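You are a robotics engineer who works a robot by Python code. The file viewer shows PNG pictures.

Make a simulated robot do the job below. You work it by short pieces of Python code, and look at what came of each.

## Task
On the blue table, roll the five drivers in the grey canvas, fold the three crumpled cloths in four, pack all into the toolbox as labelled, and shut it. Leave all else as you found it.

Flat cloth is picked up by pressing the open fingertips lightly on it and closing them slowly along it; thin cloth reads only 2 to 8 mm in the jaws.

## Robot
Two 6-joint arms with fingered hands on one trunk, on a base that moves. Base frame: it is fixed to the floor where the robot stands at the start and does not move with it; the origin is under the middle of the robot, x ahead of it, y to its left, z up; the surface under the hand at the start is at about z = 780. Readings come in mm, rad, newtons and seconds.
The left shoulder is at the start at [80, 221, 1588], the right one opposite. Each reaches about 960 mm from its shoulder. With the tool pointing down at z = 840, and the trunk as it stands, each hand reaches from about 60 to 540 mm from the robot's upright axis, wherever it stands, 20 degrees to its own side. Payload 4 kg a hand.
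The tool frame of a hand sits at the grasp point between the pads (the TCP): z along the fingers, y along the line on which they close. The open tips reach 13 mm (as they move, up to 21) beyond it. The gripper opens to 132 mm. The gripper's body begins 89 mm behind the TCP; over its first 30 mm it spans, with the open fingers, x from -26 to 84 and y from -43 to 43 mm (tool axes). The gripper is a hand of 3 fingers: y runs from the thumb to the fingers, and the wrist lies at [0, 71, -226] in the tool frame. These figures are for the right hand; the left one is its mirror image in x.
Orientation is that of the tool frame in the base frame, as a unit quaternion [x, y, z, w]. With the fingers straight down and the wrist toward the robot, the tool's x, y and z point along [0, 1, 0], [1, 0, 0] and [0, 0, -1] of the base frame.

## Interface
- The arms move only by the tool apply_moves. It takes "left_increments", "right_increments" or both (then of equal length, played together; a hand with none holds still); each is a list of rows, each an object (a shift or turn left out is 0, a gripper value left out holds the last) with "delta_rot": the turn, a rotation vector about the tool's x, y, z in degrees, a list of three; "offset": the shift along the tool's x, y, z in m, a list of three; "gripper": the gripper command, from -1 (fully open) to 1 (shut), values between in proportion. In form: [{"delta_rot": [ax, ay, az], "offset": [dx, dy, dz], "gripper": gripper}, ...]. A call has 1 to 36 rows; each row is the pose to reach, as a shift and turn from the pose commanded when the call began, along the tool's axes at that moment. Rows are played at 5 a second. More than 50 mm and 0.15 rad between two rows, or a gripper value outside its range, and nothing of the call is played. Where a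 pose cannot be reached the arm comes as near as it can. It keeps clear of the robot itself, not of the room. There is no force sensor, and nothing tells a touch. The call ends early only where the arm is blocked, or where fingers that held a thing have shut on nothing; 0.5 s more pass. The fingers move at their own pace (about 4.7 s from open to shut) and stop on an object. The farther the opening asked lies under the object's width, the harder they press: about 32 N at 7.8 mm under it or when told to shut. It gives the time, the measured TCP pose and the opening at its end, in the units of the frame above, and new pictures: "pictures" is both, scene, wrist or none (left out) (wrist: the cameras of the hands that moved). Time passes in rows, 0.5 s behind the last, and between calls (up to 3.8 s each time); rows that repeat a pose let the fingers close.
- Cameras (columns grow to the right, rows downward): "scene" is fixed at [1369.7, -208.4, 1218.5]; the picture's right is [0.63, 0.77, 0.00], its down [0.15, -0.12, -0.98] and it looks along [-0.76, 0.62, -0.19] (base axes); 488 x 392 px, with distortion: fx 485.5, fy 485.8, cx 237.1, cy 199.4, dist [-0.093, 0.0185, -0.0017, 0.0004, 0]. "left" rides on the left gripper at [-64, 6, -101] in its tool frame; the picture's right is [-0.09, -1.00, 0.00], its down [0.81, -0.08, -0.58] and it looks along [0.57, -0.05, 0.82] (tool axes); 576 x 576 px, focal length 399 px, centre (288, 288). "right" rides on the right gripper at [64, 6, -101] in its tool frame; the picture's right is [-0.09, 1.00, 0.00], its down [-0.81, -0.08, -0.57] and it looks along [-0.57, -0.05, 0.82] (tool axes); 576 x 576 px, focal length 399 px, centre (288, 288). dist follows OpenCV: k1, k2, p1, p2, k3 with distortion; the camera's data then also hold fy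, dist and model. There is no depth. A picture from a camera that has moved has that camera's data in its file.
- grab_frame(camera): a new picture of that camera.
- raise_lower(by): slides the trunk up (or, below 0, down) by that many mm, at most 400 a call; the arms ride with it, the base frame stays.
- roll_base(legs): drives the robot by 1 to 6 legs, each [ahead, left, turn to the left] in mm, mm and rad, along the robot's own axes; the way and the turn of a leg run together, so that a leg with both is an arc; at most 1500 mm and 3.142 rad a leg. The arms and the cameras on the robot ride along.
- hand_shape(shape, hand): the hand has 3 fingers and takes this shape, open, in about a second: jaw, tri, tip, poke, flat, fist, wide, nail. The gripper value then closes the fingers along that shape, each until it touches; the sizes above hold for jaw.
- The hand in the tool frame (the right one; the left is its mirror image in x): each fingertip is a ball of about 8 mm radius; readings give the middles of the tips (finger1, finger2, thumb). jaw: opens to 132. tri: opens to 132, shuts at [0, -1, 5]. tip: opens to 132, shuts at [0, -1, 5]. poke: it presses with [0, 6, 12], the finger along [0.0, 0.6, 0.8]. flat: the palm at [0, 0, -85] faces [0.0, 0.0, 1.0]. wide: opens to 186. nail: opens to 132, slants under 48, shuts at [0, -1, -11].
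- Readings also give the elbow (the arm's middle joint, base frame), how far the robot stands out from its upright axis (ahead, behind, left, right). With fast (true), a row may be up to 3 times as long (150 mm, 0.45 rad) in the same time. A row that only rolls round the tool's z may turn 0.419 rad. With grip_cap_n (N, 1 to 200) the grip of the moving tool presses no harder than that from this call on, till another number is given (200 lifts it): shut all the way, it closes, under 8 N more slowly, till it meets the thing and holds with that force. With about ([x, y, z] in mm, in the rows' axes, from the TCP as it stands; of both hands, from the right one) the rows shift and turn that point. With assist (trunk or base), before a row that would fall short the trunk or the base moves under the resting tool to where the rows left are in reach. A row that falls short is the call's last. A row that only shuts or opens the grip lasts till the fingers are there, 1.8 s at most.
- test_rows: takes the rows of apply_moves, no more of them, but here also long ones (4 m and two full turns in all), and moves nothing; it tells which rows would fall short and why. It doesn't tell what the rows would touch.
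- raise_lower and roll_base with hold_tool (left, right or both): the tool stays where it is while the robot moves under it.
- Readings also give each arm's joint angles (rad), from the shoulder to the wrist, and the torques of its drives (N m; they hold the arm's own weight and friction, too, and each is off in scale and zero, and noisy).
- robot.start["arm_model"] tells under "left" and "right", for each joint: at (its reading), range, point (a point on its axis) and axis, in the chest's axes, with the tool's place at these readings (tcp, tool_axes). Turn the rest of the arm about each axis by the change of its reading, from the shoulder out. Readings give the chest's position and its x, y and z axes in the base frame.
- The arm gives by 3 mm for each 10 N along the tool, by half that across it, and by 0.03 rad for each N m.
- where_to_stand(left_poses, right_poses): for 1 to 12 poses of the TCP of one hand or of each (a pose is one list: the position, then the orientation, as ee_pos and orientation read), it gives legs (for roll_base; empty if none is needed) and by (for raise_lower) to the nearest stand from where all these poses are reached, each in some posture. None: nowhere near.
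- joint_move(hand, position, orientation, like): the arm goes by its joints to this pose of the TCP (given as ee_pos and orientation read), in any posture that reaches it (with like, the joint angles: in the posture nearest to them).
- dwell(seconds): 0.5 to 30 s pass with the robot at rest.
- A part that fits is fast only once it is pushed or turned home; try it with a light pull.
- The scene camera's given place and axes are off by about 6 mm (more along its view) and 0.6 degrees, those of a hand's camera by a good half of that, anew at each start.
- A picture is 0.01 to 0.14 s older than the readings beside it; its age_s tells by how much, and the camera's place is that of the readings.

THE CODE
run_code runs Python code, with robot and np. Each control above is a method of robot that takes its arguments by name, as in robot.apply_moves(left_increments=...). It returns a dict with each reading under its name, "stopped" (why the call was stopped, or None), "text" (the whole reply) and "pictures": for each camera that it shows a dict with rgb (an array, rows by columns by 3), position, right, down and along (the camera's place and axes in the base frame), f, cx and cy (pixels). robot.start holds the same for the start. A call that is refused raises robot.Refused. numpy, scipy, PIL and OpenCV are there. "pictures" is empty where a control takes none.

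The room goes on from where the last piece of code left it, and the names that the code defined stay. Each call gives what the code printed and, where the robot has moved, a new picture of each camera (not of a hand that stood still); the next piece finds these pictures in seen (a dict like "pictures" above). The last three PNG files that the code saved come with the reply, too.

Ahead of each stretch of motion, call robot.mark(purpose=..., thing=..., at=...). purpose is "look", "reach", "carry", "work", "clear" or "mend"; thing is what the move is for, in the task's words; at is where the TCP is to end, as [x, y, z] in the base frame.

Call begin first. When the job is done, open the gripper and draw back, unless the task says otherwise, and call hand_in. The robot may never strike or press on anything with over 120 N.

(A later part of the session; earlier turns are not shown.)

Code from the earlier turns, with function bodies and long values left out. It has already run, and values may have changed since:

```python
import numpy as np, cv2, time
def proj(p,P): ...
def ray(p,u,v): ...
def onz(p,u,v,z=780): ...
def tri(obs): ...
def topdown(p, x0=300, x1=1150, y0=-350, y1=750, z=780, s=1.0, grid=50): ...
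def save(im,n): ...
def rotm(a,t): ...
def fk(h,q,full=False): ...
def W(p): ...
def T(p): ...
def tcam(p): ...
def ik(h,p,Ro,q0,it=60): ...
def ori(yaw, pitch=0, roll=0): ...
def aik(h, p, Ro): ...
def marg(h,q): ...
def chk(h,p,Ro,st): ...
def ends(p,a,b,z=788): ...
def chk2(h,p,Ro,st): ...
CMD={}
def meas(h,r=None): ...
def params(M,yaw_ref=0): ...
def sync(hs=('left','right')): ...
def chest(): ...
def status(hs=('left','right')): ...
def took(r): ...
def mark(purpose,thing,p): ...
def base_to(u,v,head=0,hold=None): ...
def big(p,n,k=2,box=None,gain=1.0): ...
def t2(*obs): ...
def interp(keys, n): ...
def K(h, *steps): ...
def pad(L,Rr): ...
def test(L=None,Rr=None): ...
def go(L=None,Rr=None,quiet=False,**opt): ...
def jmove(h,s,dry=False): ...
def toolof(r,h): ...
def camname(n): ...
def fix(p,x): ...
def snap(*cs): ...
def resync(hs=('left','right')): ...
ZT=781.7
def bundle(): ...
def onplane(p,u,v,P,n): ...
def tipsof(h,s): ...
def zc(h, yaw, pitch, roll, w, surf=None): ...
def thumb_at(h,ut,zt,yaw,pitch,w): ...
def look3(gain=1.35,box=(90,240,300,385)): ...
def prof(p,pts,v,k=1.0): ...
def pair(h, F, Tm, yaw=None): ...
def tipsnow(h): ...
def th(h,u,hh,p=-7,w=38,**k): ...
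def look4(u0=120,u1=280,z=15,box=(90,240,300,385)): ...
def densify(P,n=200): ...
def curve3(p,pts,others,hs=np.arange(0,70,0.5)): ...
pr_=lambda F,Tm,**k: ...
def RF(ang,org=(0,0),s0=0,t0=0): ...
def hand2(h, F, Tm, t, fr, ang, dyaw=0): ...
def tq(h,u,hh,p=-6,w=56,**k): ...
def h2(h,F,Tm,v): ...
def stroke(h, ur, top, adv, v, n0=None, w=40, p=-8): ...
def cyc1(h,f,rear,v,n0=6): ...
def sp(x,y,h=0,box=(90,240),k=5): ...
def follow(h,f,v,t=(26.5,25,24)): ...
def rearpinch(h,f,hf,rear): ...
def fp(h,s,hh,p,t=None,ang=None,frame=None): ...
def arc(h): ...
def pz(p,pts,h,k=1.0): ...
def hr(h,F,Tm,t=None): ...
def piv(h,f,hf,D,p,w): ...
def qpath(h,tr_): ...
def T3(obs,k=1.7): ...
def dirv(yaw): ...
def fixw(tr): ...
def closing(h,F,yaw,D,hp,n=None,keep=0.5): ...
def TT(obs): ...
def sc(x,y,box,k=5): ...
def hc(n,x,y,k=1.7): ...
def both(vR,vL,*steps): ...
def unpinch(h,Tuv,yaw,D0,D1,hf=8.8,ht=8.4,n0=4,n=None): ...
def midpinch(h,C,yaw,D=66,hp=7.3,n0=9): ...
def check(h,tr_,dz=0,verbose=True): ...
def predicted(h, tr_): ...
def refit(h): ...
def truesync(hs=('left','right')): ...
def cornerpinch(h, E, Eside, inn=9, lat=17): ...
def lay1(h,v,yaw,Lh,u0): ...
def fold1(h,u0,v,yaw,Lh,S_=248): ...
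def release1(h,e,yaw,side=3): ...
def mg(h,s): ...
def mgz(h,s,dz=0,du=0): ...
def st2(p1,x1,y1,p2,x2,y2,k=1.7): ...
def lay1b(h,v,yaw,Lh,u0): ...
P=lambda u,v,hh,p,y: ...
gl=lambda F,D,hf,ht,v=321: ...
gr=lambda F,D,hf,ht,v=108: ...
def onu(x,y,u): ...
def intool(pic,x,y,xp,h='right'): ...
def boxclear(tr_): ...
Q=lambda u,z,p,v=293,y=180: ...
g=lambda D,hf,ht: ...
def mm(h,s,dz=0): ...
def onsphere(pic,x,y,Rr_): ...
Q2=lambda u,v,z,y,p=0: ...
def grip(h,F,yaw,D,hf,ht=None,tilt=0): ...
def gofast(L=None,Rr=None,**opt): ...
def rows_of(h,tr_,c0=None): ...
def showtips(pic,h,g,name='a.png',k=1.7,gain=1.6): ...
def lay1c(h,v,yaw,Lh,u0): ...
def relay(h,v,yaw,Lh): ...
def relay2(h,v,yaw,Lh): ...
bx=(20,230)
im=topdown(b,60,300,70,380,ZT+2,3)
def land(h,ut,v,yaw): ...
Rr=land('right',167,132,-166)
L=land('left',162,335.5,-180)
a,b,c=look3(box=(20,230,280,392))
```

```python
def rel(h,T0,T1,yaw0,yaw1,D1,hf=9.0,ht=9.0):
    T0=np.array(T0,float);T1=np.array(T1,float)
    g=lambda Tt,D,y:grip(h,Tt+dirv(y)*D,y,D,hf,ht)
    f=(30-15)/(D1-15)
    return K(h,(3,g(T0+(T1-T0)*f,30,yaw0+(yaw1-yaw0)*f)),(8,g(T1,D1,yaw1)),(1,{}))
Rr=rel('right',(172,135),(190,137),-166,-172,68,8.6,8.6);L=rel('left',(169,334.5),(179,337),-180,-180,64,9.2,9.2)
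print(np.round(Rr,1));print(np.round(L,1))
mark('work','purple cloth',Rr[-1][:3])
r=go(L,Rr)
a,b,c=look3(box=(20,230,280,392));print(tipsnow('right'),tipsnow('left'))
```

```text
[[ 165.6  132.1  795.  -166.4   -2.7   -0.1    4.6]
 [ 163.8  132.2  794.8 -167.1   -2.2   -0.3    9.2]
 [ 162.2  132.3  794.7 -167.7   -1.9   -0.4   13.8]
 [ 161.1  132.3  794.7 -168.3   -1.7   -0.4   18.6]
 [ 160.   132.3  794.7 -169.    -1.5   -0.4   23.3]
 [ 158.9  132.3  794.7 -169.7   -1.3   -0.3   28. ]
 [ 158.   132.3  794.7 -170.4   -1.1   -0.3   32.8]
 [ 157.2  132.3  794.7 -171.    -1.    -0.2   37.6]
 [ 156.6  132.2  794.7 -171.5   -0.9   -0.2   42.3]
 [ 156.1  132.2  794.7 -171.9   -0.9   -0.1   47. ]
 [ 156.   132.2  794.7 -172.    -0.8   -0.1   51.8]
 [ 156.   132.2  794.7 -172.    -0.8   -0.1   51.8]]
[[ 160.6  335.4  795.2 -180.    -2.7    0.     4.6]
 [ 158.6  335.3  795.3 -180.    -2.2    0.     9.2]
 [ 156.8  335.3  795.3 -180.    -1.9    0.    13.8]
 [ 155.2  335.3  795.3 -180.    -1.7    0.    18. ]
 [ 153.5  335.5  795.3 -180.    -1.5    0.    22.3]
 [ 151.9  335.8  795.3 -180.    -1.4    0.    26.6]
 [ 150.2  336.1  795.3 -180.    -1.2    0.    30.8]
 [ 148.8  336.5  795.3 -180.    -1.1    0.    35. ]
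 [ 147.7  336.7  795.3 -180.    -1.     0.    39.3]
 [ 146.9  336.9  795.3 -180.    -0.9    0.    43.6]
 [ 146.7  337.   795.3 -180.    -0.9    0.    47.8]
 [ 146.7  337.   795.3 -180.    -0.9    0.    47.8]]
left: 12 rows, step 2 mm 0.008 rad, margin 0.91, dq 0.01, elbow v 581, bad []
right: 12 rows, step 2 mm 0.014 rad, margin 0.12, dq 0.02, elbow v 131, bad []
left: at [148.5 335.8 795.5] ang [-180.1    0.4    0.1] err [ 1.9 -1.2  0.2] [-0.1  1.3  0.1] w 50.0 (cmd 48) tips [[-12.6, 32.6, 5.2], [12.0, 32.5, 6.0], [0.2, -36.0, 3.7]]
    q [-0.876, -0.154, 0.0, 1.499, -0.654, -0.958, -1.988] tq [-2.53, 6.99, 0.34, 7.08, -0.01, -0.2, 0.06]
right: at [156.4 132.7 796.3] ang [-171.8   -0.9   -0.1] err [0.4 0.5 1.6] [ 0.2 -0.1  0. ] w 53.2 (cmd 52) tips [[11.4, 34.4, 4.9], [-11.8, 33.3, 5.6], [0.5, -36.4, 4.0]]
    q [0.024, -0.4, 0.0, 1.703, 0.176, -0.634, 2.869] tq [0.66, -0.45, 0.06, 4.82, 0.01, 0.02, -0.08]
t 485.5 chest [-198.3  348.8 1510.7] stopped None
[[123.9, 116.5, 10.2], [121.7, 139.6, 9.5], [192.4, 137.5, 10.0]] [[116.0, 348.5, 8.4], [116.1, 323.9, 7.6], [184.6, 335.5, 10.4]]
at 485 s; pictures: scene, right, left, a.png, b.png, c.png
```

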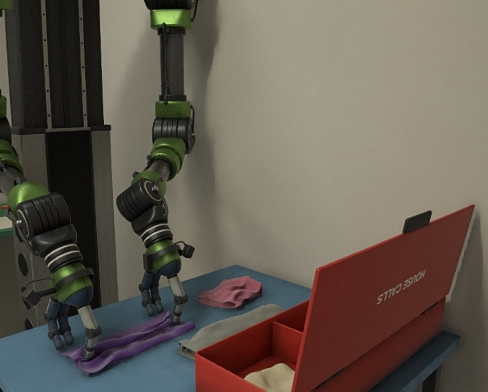

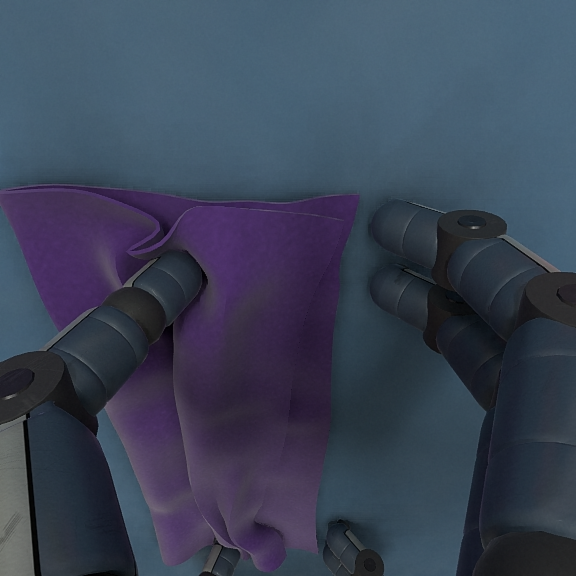

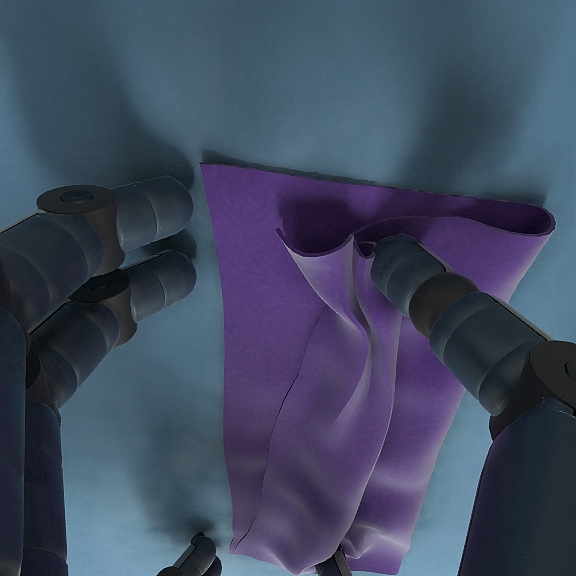

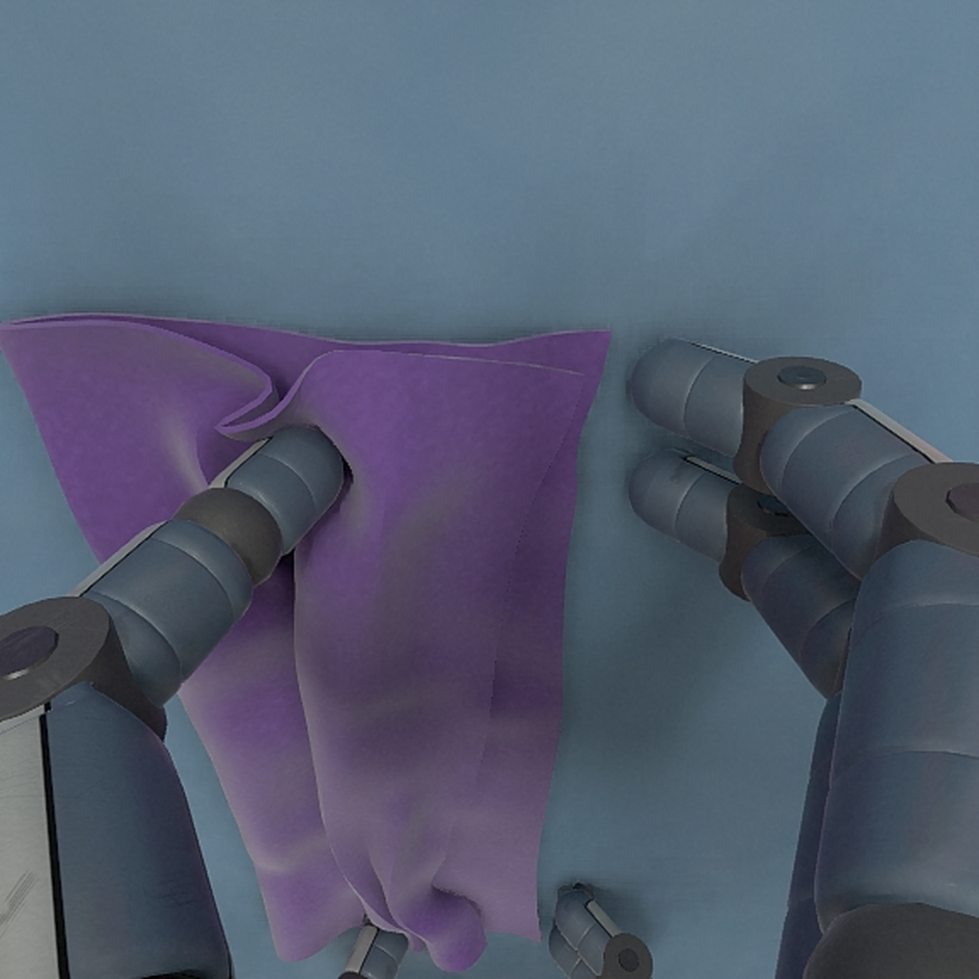

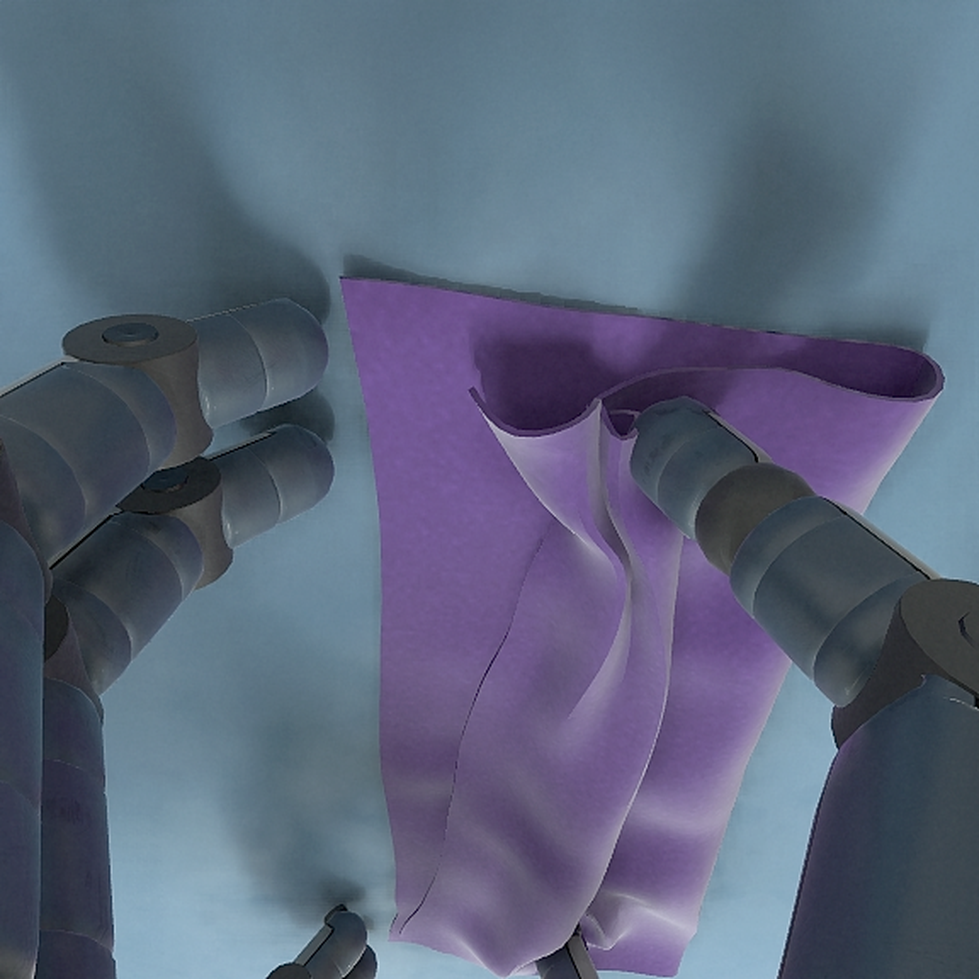

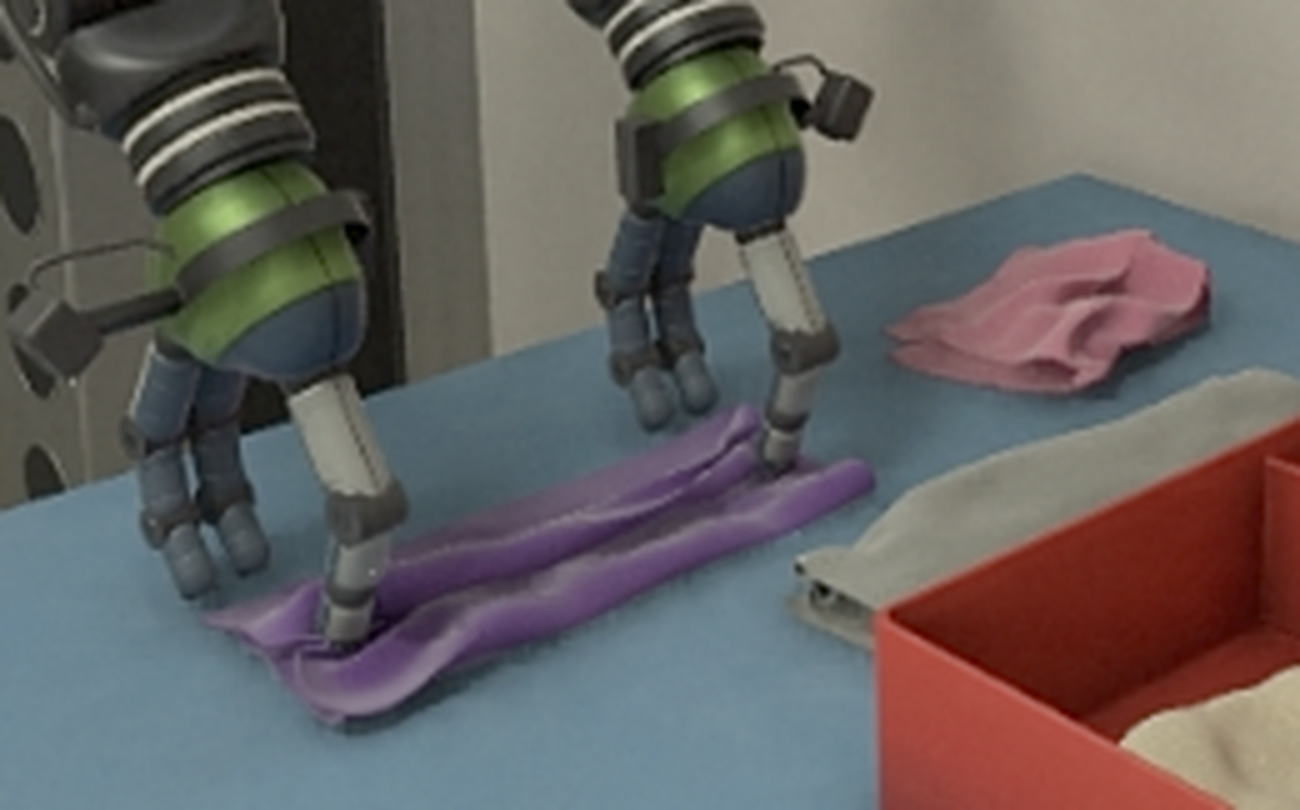

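```python
bx=(20,230)
print('R: low corner',pz(a,[(611,331)],1,1.7),'flap corner',pz(a,[(585,373)],4,1.7),'fold',pz(a,[(0,325),(100,558),(185,715),(275,945)],5,1.7))
print('R flap edge',pz(a,[(520,520),(495,660),(480,790),(440,880)],4,1.7),'low edge',pz(a,[(577,480),(562,700),(540,935)],1,1.7))
print('R pleat top',pz(a,[(218,428),(296,600),(300,720),(330,850)],20,1.7))
print('L: low corner',pz(b,[(341,277)],1,1.7),'flap corner h15/25',pz(b,[(472,390)],15,1.7),pz(b,[(472,390)],25,1.7),'fold',pz(b,[(943,385),(790,665),(700,925)],6,1.7))
print('L flap edge',pz(b,[(548,530),(500,650),(460,760),(430,890)],4,1.7),'low edge',pz(b,[(378,480),(380,740),(396,920)],1,1.7))
print('L pleat',pz(b,[(600,400),(635,432),(683,540),(660,740),(590,900)],18,1.7))
big(c,'c.png',9,(55,300,205,385),gain=1.7)
big(b,'b.png',4.5,(250,170,470,390),gain=1.4)
im=topdown(a,90,290,70,380,ZT+4,3);save(np.clip(im*1.6,0,255).astype(np.uint8),'a.png')
```

```text
R: low corner [[137.0, 111.0]] flap corner [[141.0, 118.0]] fold [[243.0, 112.0], [240.0, 164.0], [233.0, 218.0], [228.0, 355.0]]
R flap edge [[150.0, 152.0], [153.0, 196.0], [155.0, 253.0], [166.0, 307.0]] low edge [[139.0, 143.0], [134.0, 215.0], [127.0, 357.0]]
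R pleat top [[203.0, 122.0], [195.0, 161.0], [198.0, 199.0], [196.0, 257.0]]
L: low corner [[125.0, 358.0]] flap corner h15/25 [[148.0, 347.0]] [[147.0, 352.0]] fold [[228.0, 351.0], [227.0, 279.0], [241.0, 147.0]]
L flap edge [[165.0, 312.0], [159.0, 276.0], [153.0, 232.0], [148.0, 160.0]] low edge [[131.0, 319.0], [131.0, 235.0], [137.0, 131.0]]
L pleat [[167.0, 348.0], [174.0, 343.0], [187.0, 322.0], [197.0, 265.0], [194.0, 188.0]]
at 485 s; pictures: c.png, b.png, a.png
```

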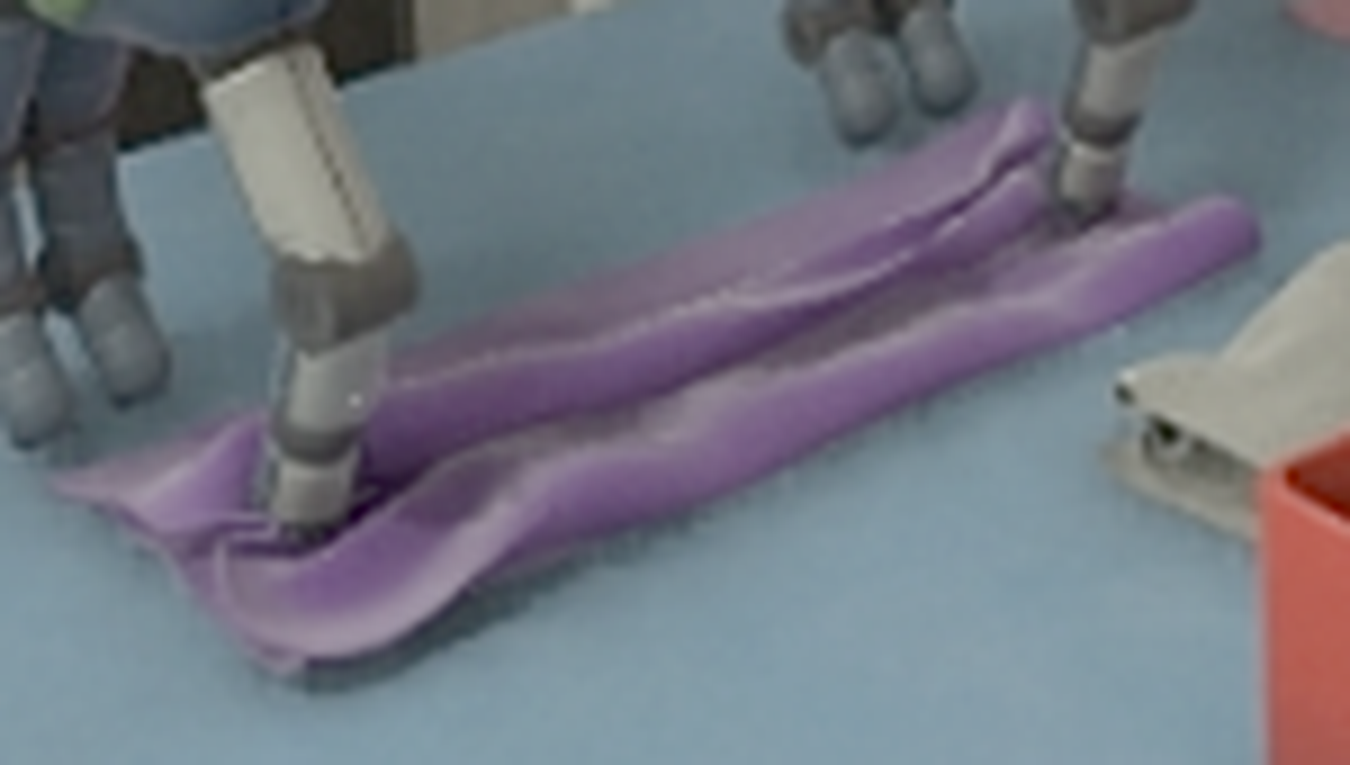

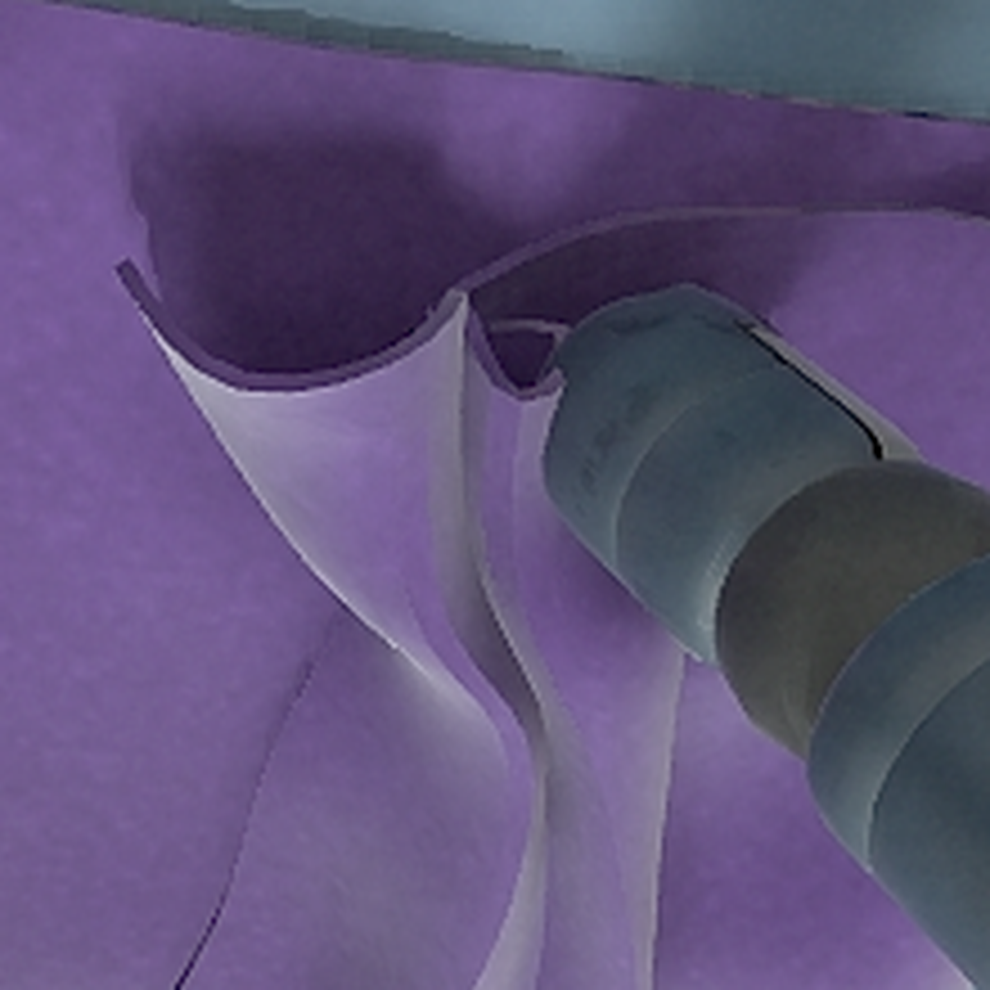

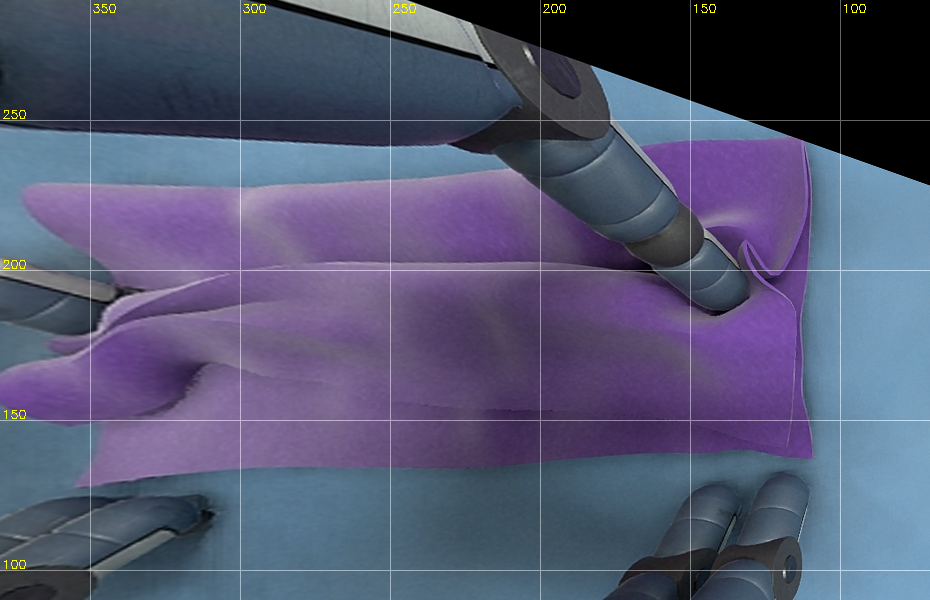

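```python
yr=-172
FR=np.array([157.,143.]);DR=57
FL=np.array([170.,292.]);DL=40
Rr=K('right',(2,dict(dz=24,du=4)),(3,grip('right',FR,yr,DR,30)),(3,grip('right',FR,yr,DR,8.2,7.6)),(1,{}))
L=K('left',(2,dict(dz=28,du=4,w=42)),(3,grip('left',FL+[2,0],-180,DL,34)),(3,grip('left',FL,-180,DL,9.6,7.6)),(1,{}))
print(np.round(Rr,1));print(np.round(L,1))
mark('work','purple cloth',Rr[-1][:3])
r=go(L,Rr)
a,b,c=look3(box=(20,230,280,392));print(tipsnow('right'),tipsnow('left'))
```

```text
[[ 157.5  132.2  808.2 -172.    -0.8   -0.1   51.8]
 [ 160.   132.2  818.7 -172.    -0.8   -0.1   51.8]
 [ 167.8  136.   818.4 -172.    -0.9   -0.1   48.1]
 [ 179.1  143.1  817.5 -172.    -0.9   -0.1   44.5]
 [ 184.9  146.9  816.1 -172.    -1.    -0.1   40.8]
 [ 184.9  146.9  809.7 -172.    -1.2   -0.2   40.8]
 [ 184.9  146.9  799.4 -172.    -1.5   -0.2   40.8]
 [ 185.   146.9  794.  -172.    -1.6   -0.2   40.8]
 [ 185.   146.9  794.  -172.    -1.6   -0.2   40.8]]
[[ 148.1  337.   811.1 -180.    -0.9    0.    44.9]
 [ 150.7  337.   823.3 -180.    -0.9    0.    42. ]
 [ 162.8  325.3  822.9 -180.    -1.     0.    35.9]
 [ 181.8  303.7  821.8 -180.    -1.2    0.    29.9]
 [ 191.7  292.   820.1 -180.    -1.4    0.    23.8]
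 [ 191.2  292.   812.7 -180.    -2.3    0.    23.8]
 [ 190.4  292.   800.9 -180.    -3.6    0.    23.8]
 [ 189.9  292.   794.7 -180.    -4.3    0.    23.8]
 [ 189.9  292.   794.7 -180.    -4.3    0.    23.8]]
left: 9 rows, step 29 mm 0.023 rad, margin 0.90, dq 0.08, elbow v 586, bad []
right: 9 rows, step 14 mm 0.005 rad, margin 0.01, dq 0.05, elbow v 129, bad []
left: at [192.  291.  796.1] ang [-180.1   -3.2    0.1] err [ 2.1 -1.   1.4] [-0.1  1.1  0.1] w 24.3 (cmd 24) tips [[-11.8, 20.2, 4.6], [12.1, 20.3, 4.4], [0.2, -19.8, 3.8]]
    q [-0.836, 0.035, 0.0, 1.314, -0.572, -0.967, -2.068] tq [-3.53, 9.58, 0.47, 6.3, 0.19, -0.02, 0.21]
right: at [185.  147.5 795.7] ang [-171.8   -1.3   -0.5] err [0.1 0.6 1.7] [ 0.2  0.3 -0.3] w 41.1 (cmd 41) tips [[12.6, 28.3, 4.6], [-12.2, 28.2, 5.5], [0.5, -29.8, 3.9]]
    q [-0.045, -0.323, 0.0, 1.648, 0.091, -0.656, 2.991] tq [0.82, 1.03, -0.32, 5.29, 0.19, 0.01, -0.05]
t 487.9 chest [-198.8  348.8 1510.8] stopped None
[[158.7, 130.9, 10.1], [155.2, 155.5, 9.1], [214.5, 151.2, 9.4]] [[171.6, 302.8, 10.9], [171.4, 278.9, 11.1], [211.6, 290.7, 9.5]]
at 488 s; pictures: scene, right, left, a.png, b.png, c.png
```

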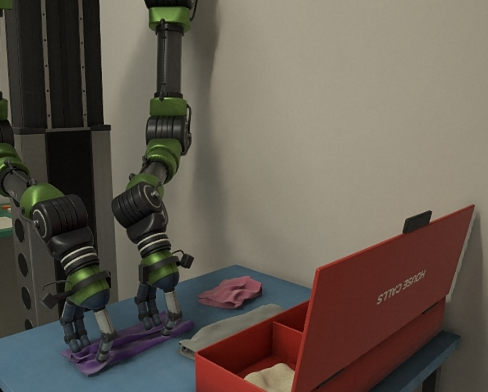

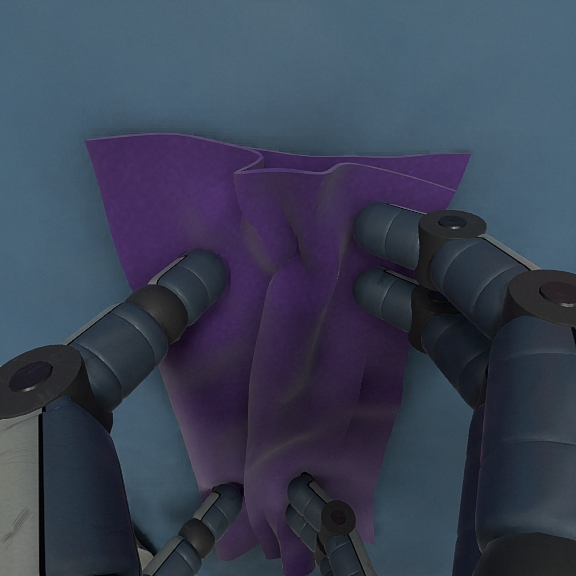

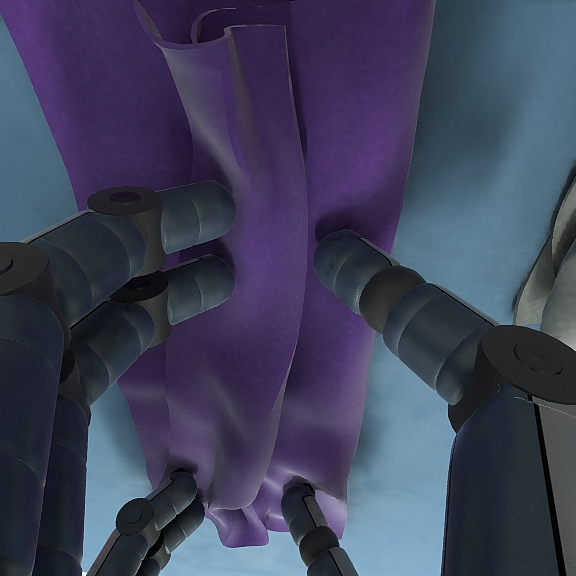

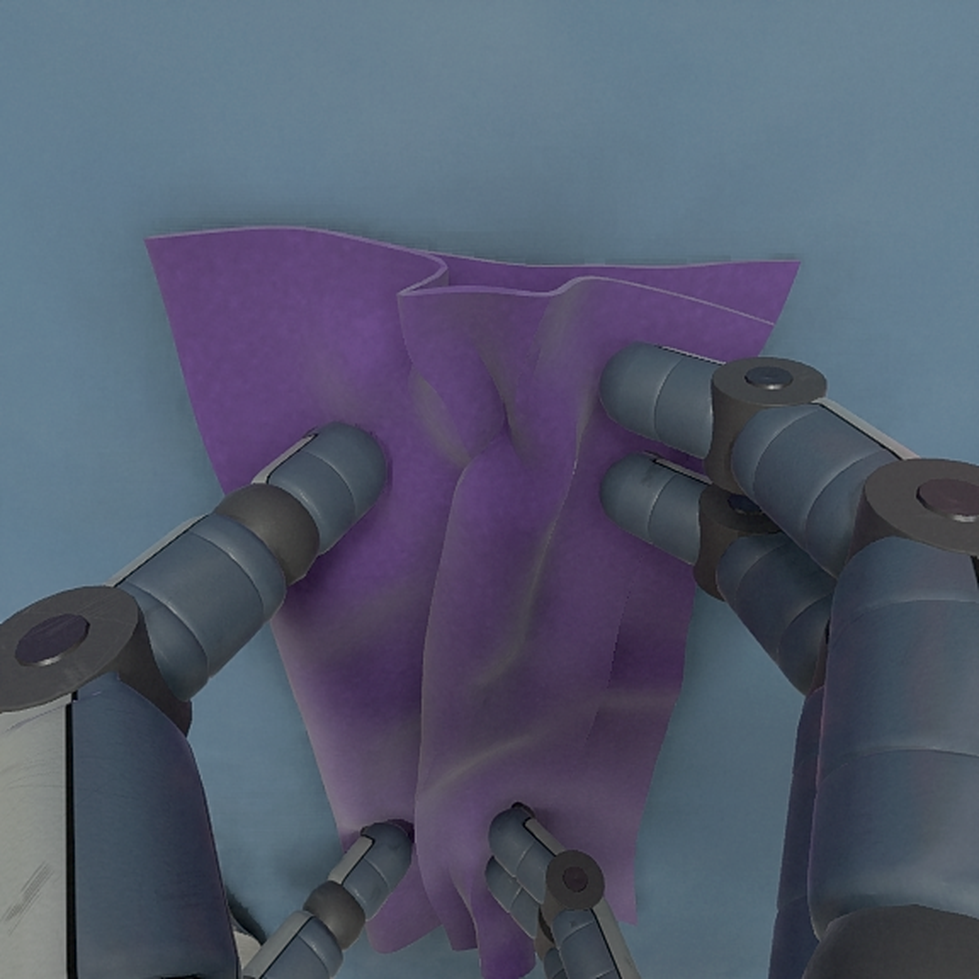

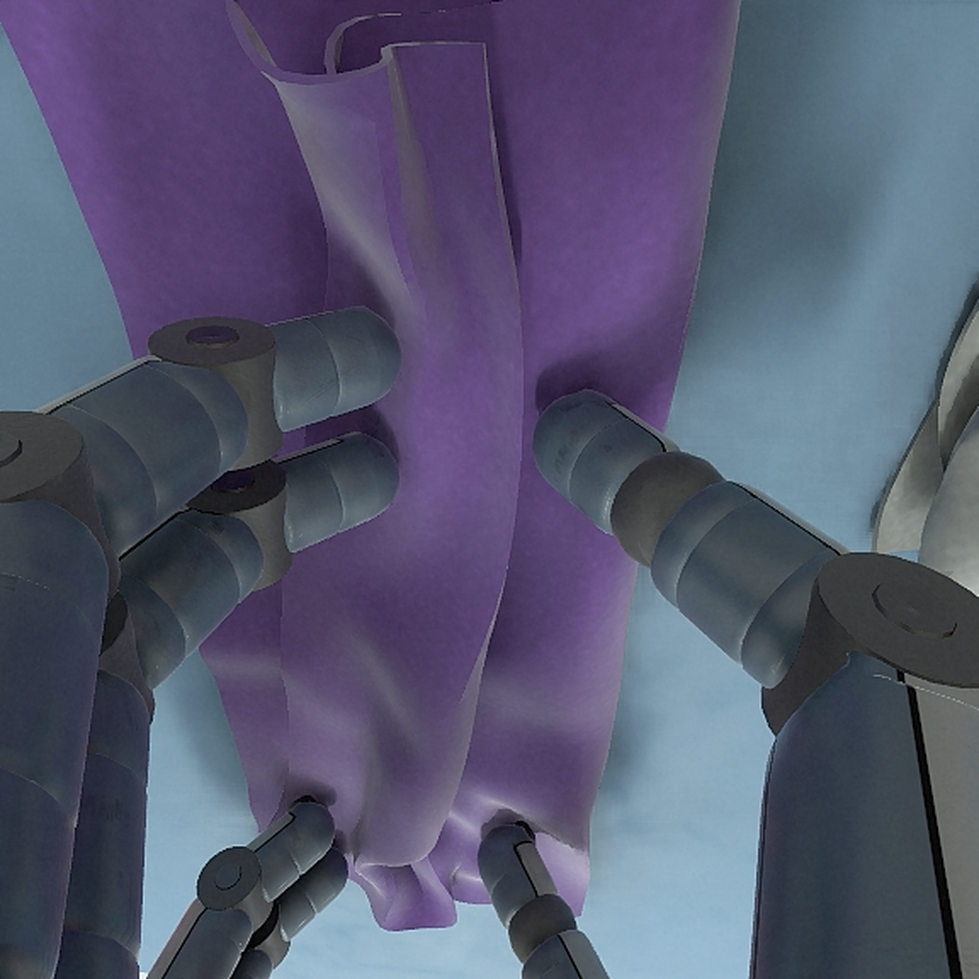

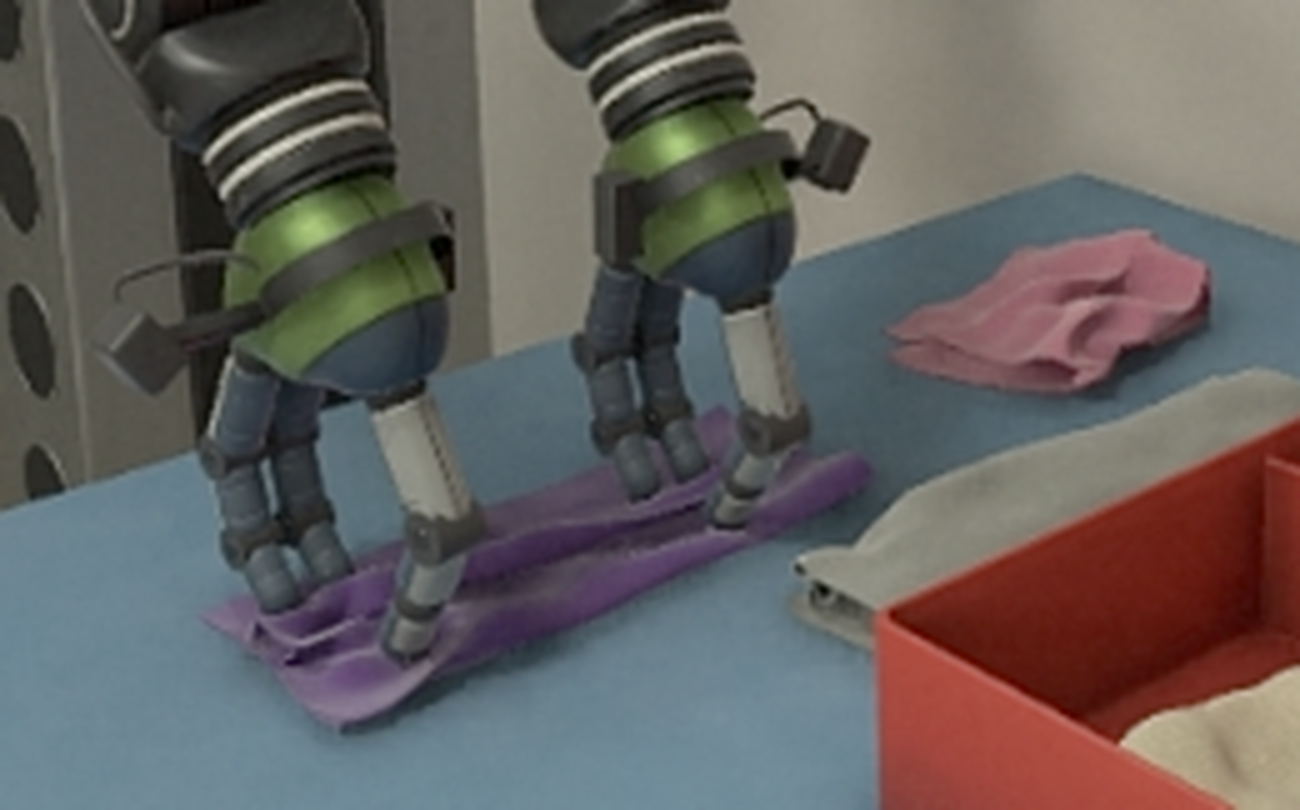

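```python
TR=FR-dirv(yr)*DR;TL=FL-dirv(-180)*DL
gR=lambda T_,D,hf,ht,y=-171:grip('right',np.array(T_)+dirv(y)*D,y,D,hf,ht)
gL=lambda T_,D,hf,ht:grip('left',np.array(T_)+dirv(-180)*D,-180,D,hf,ht)
Rr=K('right',(3,gR(TR,DR+11,8.7,7.6)),(5,{}))
L=K('left',(2,gL(TL,DL+9,10.0,7.3)),(5,gL(TL,DL+32,9.6,7.3)),(1,{}))
r=go(L,Rr)
a,b,c=look3(box=(20,230,280,392));print(tipsnow('right'),tipsnow('left'))
```

```text
left: 8 rows, step 3 mm 0.009 rad, margin 0.91, dq 0.02, elbow v 539, bad []
right: 8 rows, step 2 mm 0.008 rad, margin 0.03, dq 0.02, elbow v 124, bad []
left: at [174.7 291.3 793.2] ang [-180.1   -1.5    0. ] err [ 0.9 -0.7 -1.4] [-0.1  1.1  0. ] w 38.1 (cmd 56) tips [[-12.1, 19.9, 1.8], [11.5, 20.6, 1.8], [-0.9, -23.2, 0.8]]
    q [-0.883, -0.007, 0.0, 1.349, -0.621, -0.972, -2.0] tq [-2.32, 12.89, 0.27, 8.93, -0.31, 0.19, 0.0]
right: at [179.7 146.1 795.5] ang [-171.    -1.6   -0.4] err [0.1 0.5 1.2] [-0.   0.1 -0.1] w 37.2 (cmd 52) tips [[12.6, 25.2, 5.2], [-12.1, 24.9, 5.3], [-0.2, -27.1, 3.8]]
    q [-0.035, -0.335, 0.0, 1.66, 0.12, -0.661, 2.95] tq [0.14, 0.76, -0.96, 6.14, 0.27, 0.17, -0.11]
t 490.1 chest [-198.   348.5 1510.6] stopped None
[[156.7, 129.7, 9.4], [153.1, 154.1, 9.2], [206.3, 150.5, 9.2]] [[154.8, 303.4, 10.2], [154.1, 279.8, 10.3], [197.9, 292.1, 10.1]]
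at 491 s; pictures: scene, right, left, a.png, b.png, c.png
```

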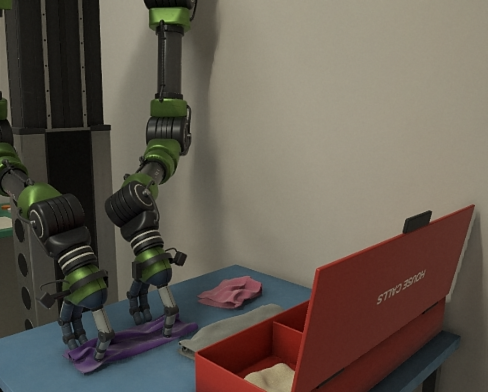

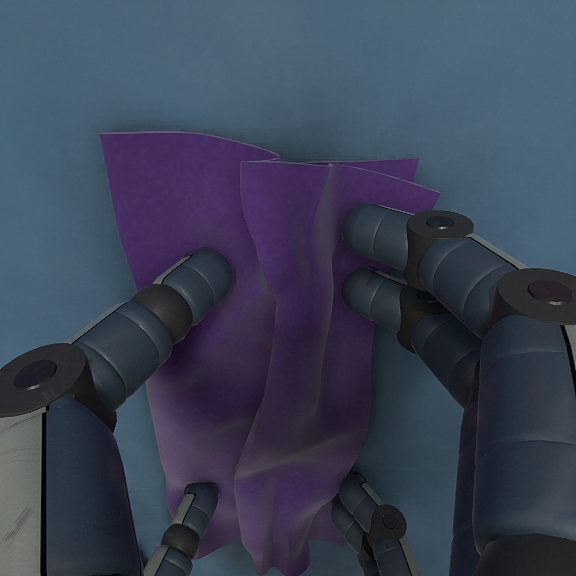

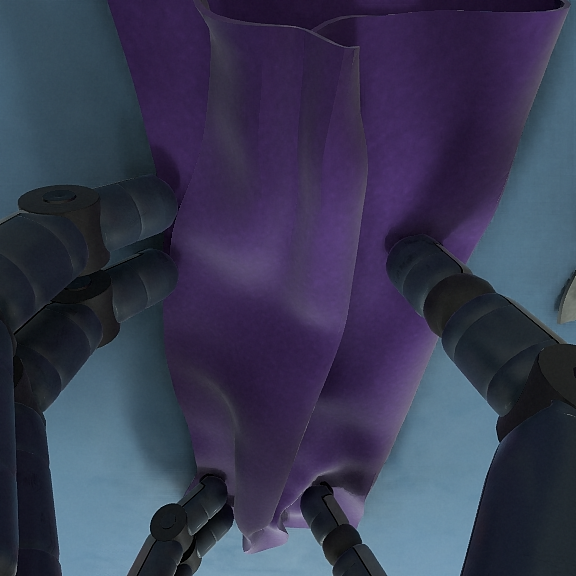

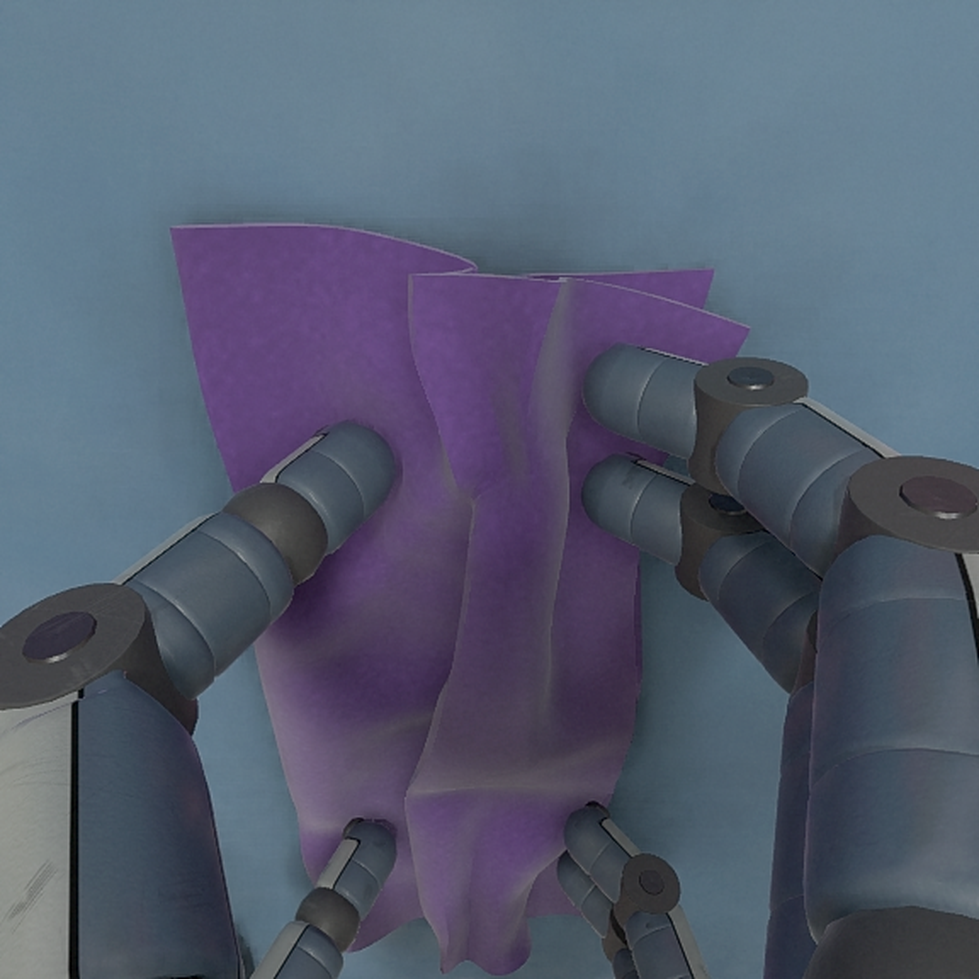

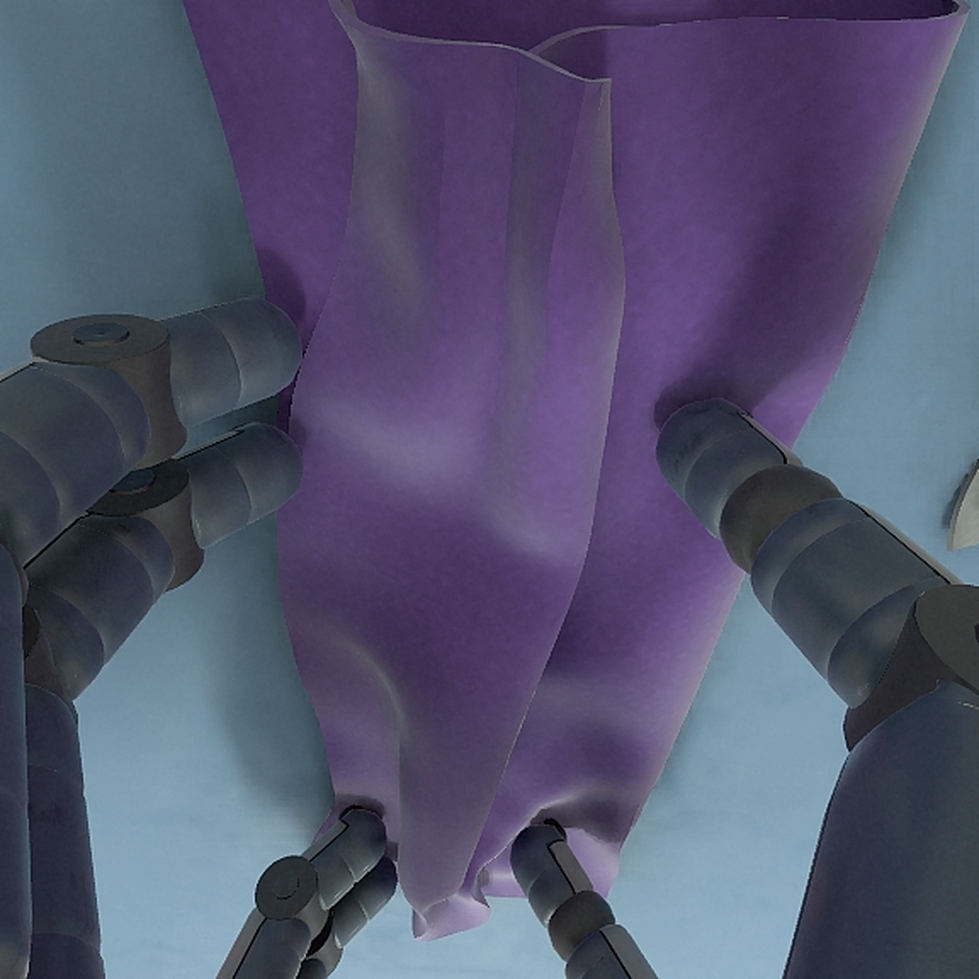

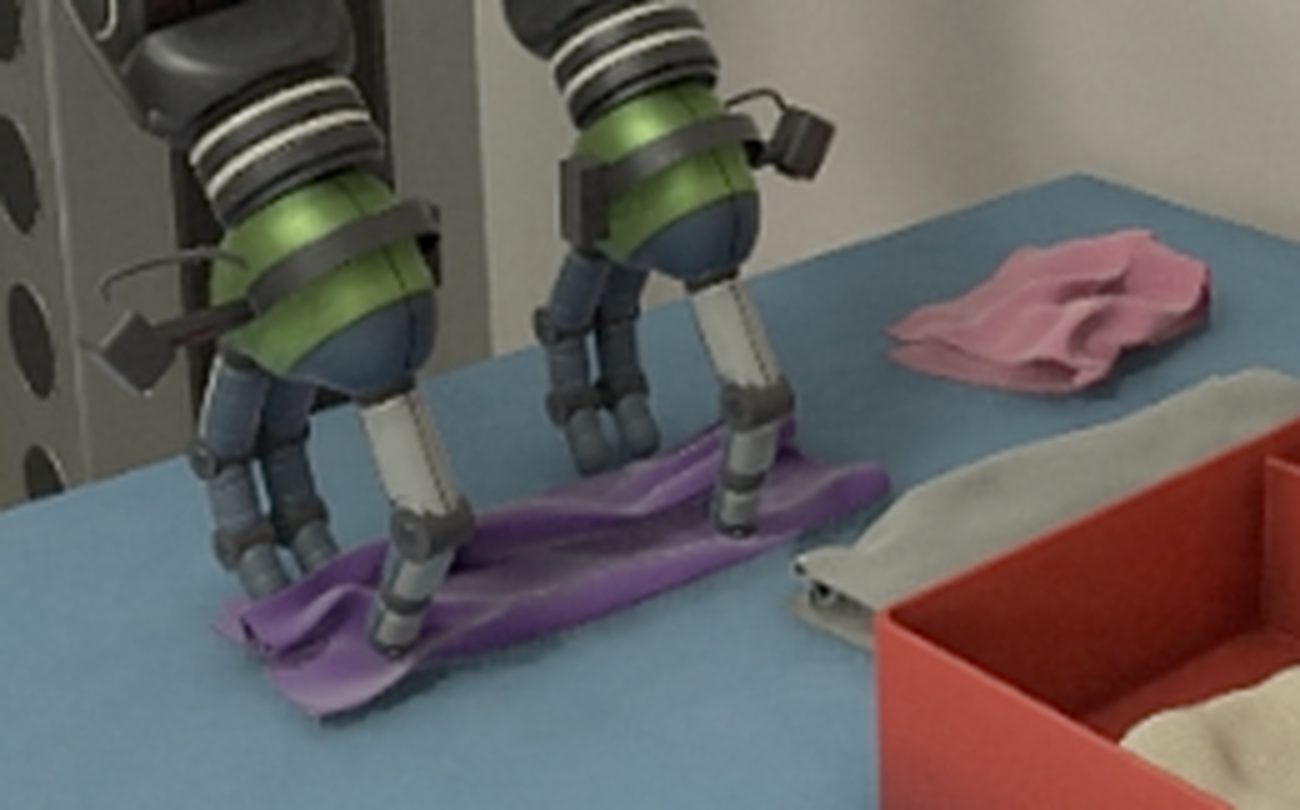

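```python
r=robot.grab_frame(camera='scene');print(r['text'][:1200])
print('R: low corner',pz(a,[(713,269)],1,1.7),'flap corner',pz(a,[(749,328)],4,1.7),'fold',pz(a,[(171,228),(230,490),(260,650),(305,850),(352,948)],5,1.7))
print('R edge',pz(a,[(640,570),(635,720),(605,800)],3,1.7))
print('R pleat top',pz(a,[(410,275),(472,500),(445,690),(407,795),(443,965)],10,1.7),'under bend',pz(a,[(475,268)],4,1.7))
print('L fold',pz(b,[(965,10),(865,300),(748,575),(640,810),(610,895)],6,1.7))
print('L flap edge',pz(b,[(335,5),(355,120),(320,310),(280,520),(295,660),(332,790)],5,1.7),'low edge',pz(b,[(185,0),(260,270)],1,1.7))
print('L pleat',pz(b,[(610,80),(625,280),(580,580),(520,730),(465,895)],12,1.7))
```

```text
taken
R: low corner [[144.0, 112.0]] flap corner [[136.0, 121.0]] fold [[233.0, 109.0], [231.0, 159.0], [231.0, 205.0], [229.0, 297.0], [218.0, 368.0]]
R edge [[144.0, 179.0], [135.0, 233.0], [137.0, 272.0]]
R pleat top [[195.0, 113.0], [183.0, 156.0], [187.0, 213.0], [196.0, 258.0], [184.0, 371.0]] under bend [[185.0, 113.0]]
L fold [[232.0, 356.0], [234.0, 319.0], [234.0, 260.0], [231.0, 171.0], [232.0, 121.0]]
L flap edge [[152.0, 349.0], [154.0, 336.0], [148.0, 308.0], [138.0, 264.0], [138.0, 222.0], [144.0, 169.0]] low edge [[131.0, 348.0], [137.0, 313.0]]
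L pleat [[188.0, 345.0], [195.0, 320.0], [198.0, 261.0], [192.0, 212.0], [185.0, 128.0]]
at 491 s; pictures: none, as the robot has not moved
```

```python
import re
def tipsreal():
    z=[dict(offset=[0,0,0])]
    t=robot.test_rows(left_increments=z,right_increments=z)['text']
    for l in t.split('\n'):
        if 'fingertips' in l:
            P_=eval(l.split(': ')[1]);print(l.split()[0],[np.round(T(p)-[0,0,ZT]).tolist() for p in P_])
tipsreal();print(CMD)
```

```text
left [[139.0, 303.0, 7.0], [137.0, 279.0, 7.0], [217.0, 291.0, 4.0]]
right [[158.0, 129.0, 8.0], [154.0, 154.0, 8.0], [206.0, 150.0, 8.0]]
{'left': array([ 173.8,  292. ,  794.6, -180. ,   -2.6,    0. ,   55.8]), 'right': array([ 179.6,  145.6,  794.3, -171. ,   -1.7,   -0.3,   51.8])}
at 491 s; pictures: scene
```

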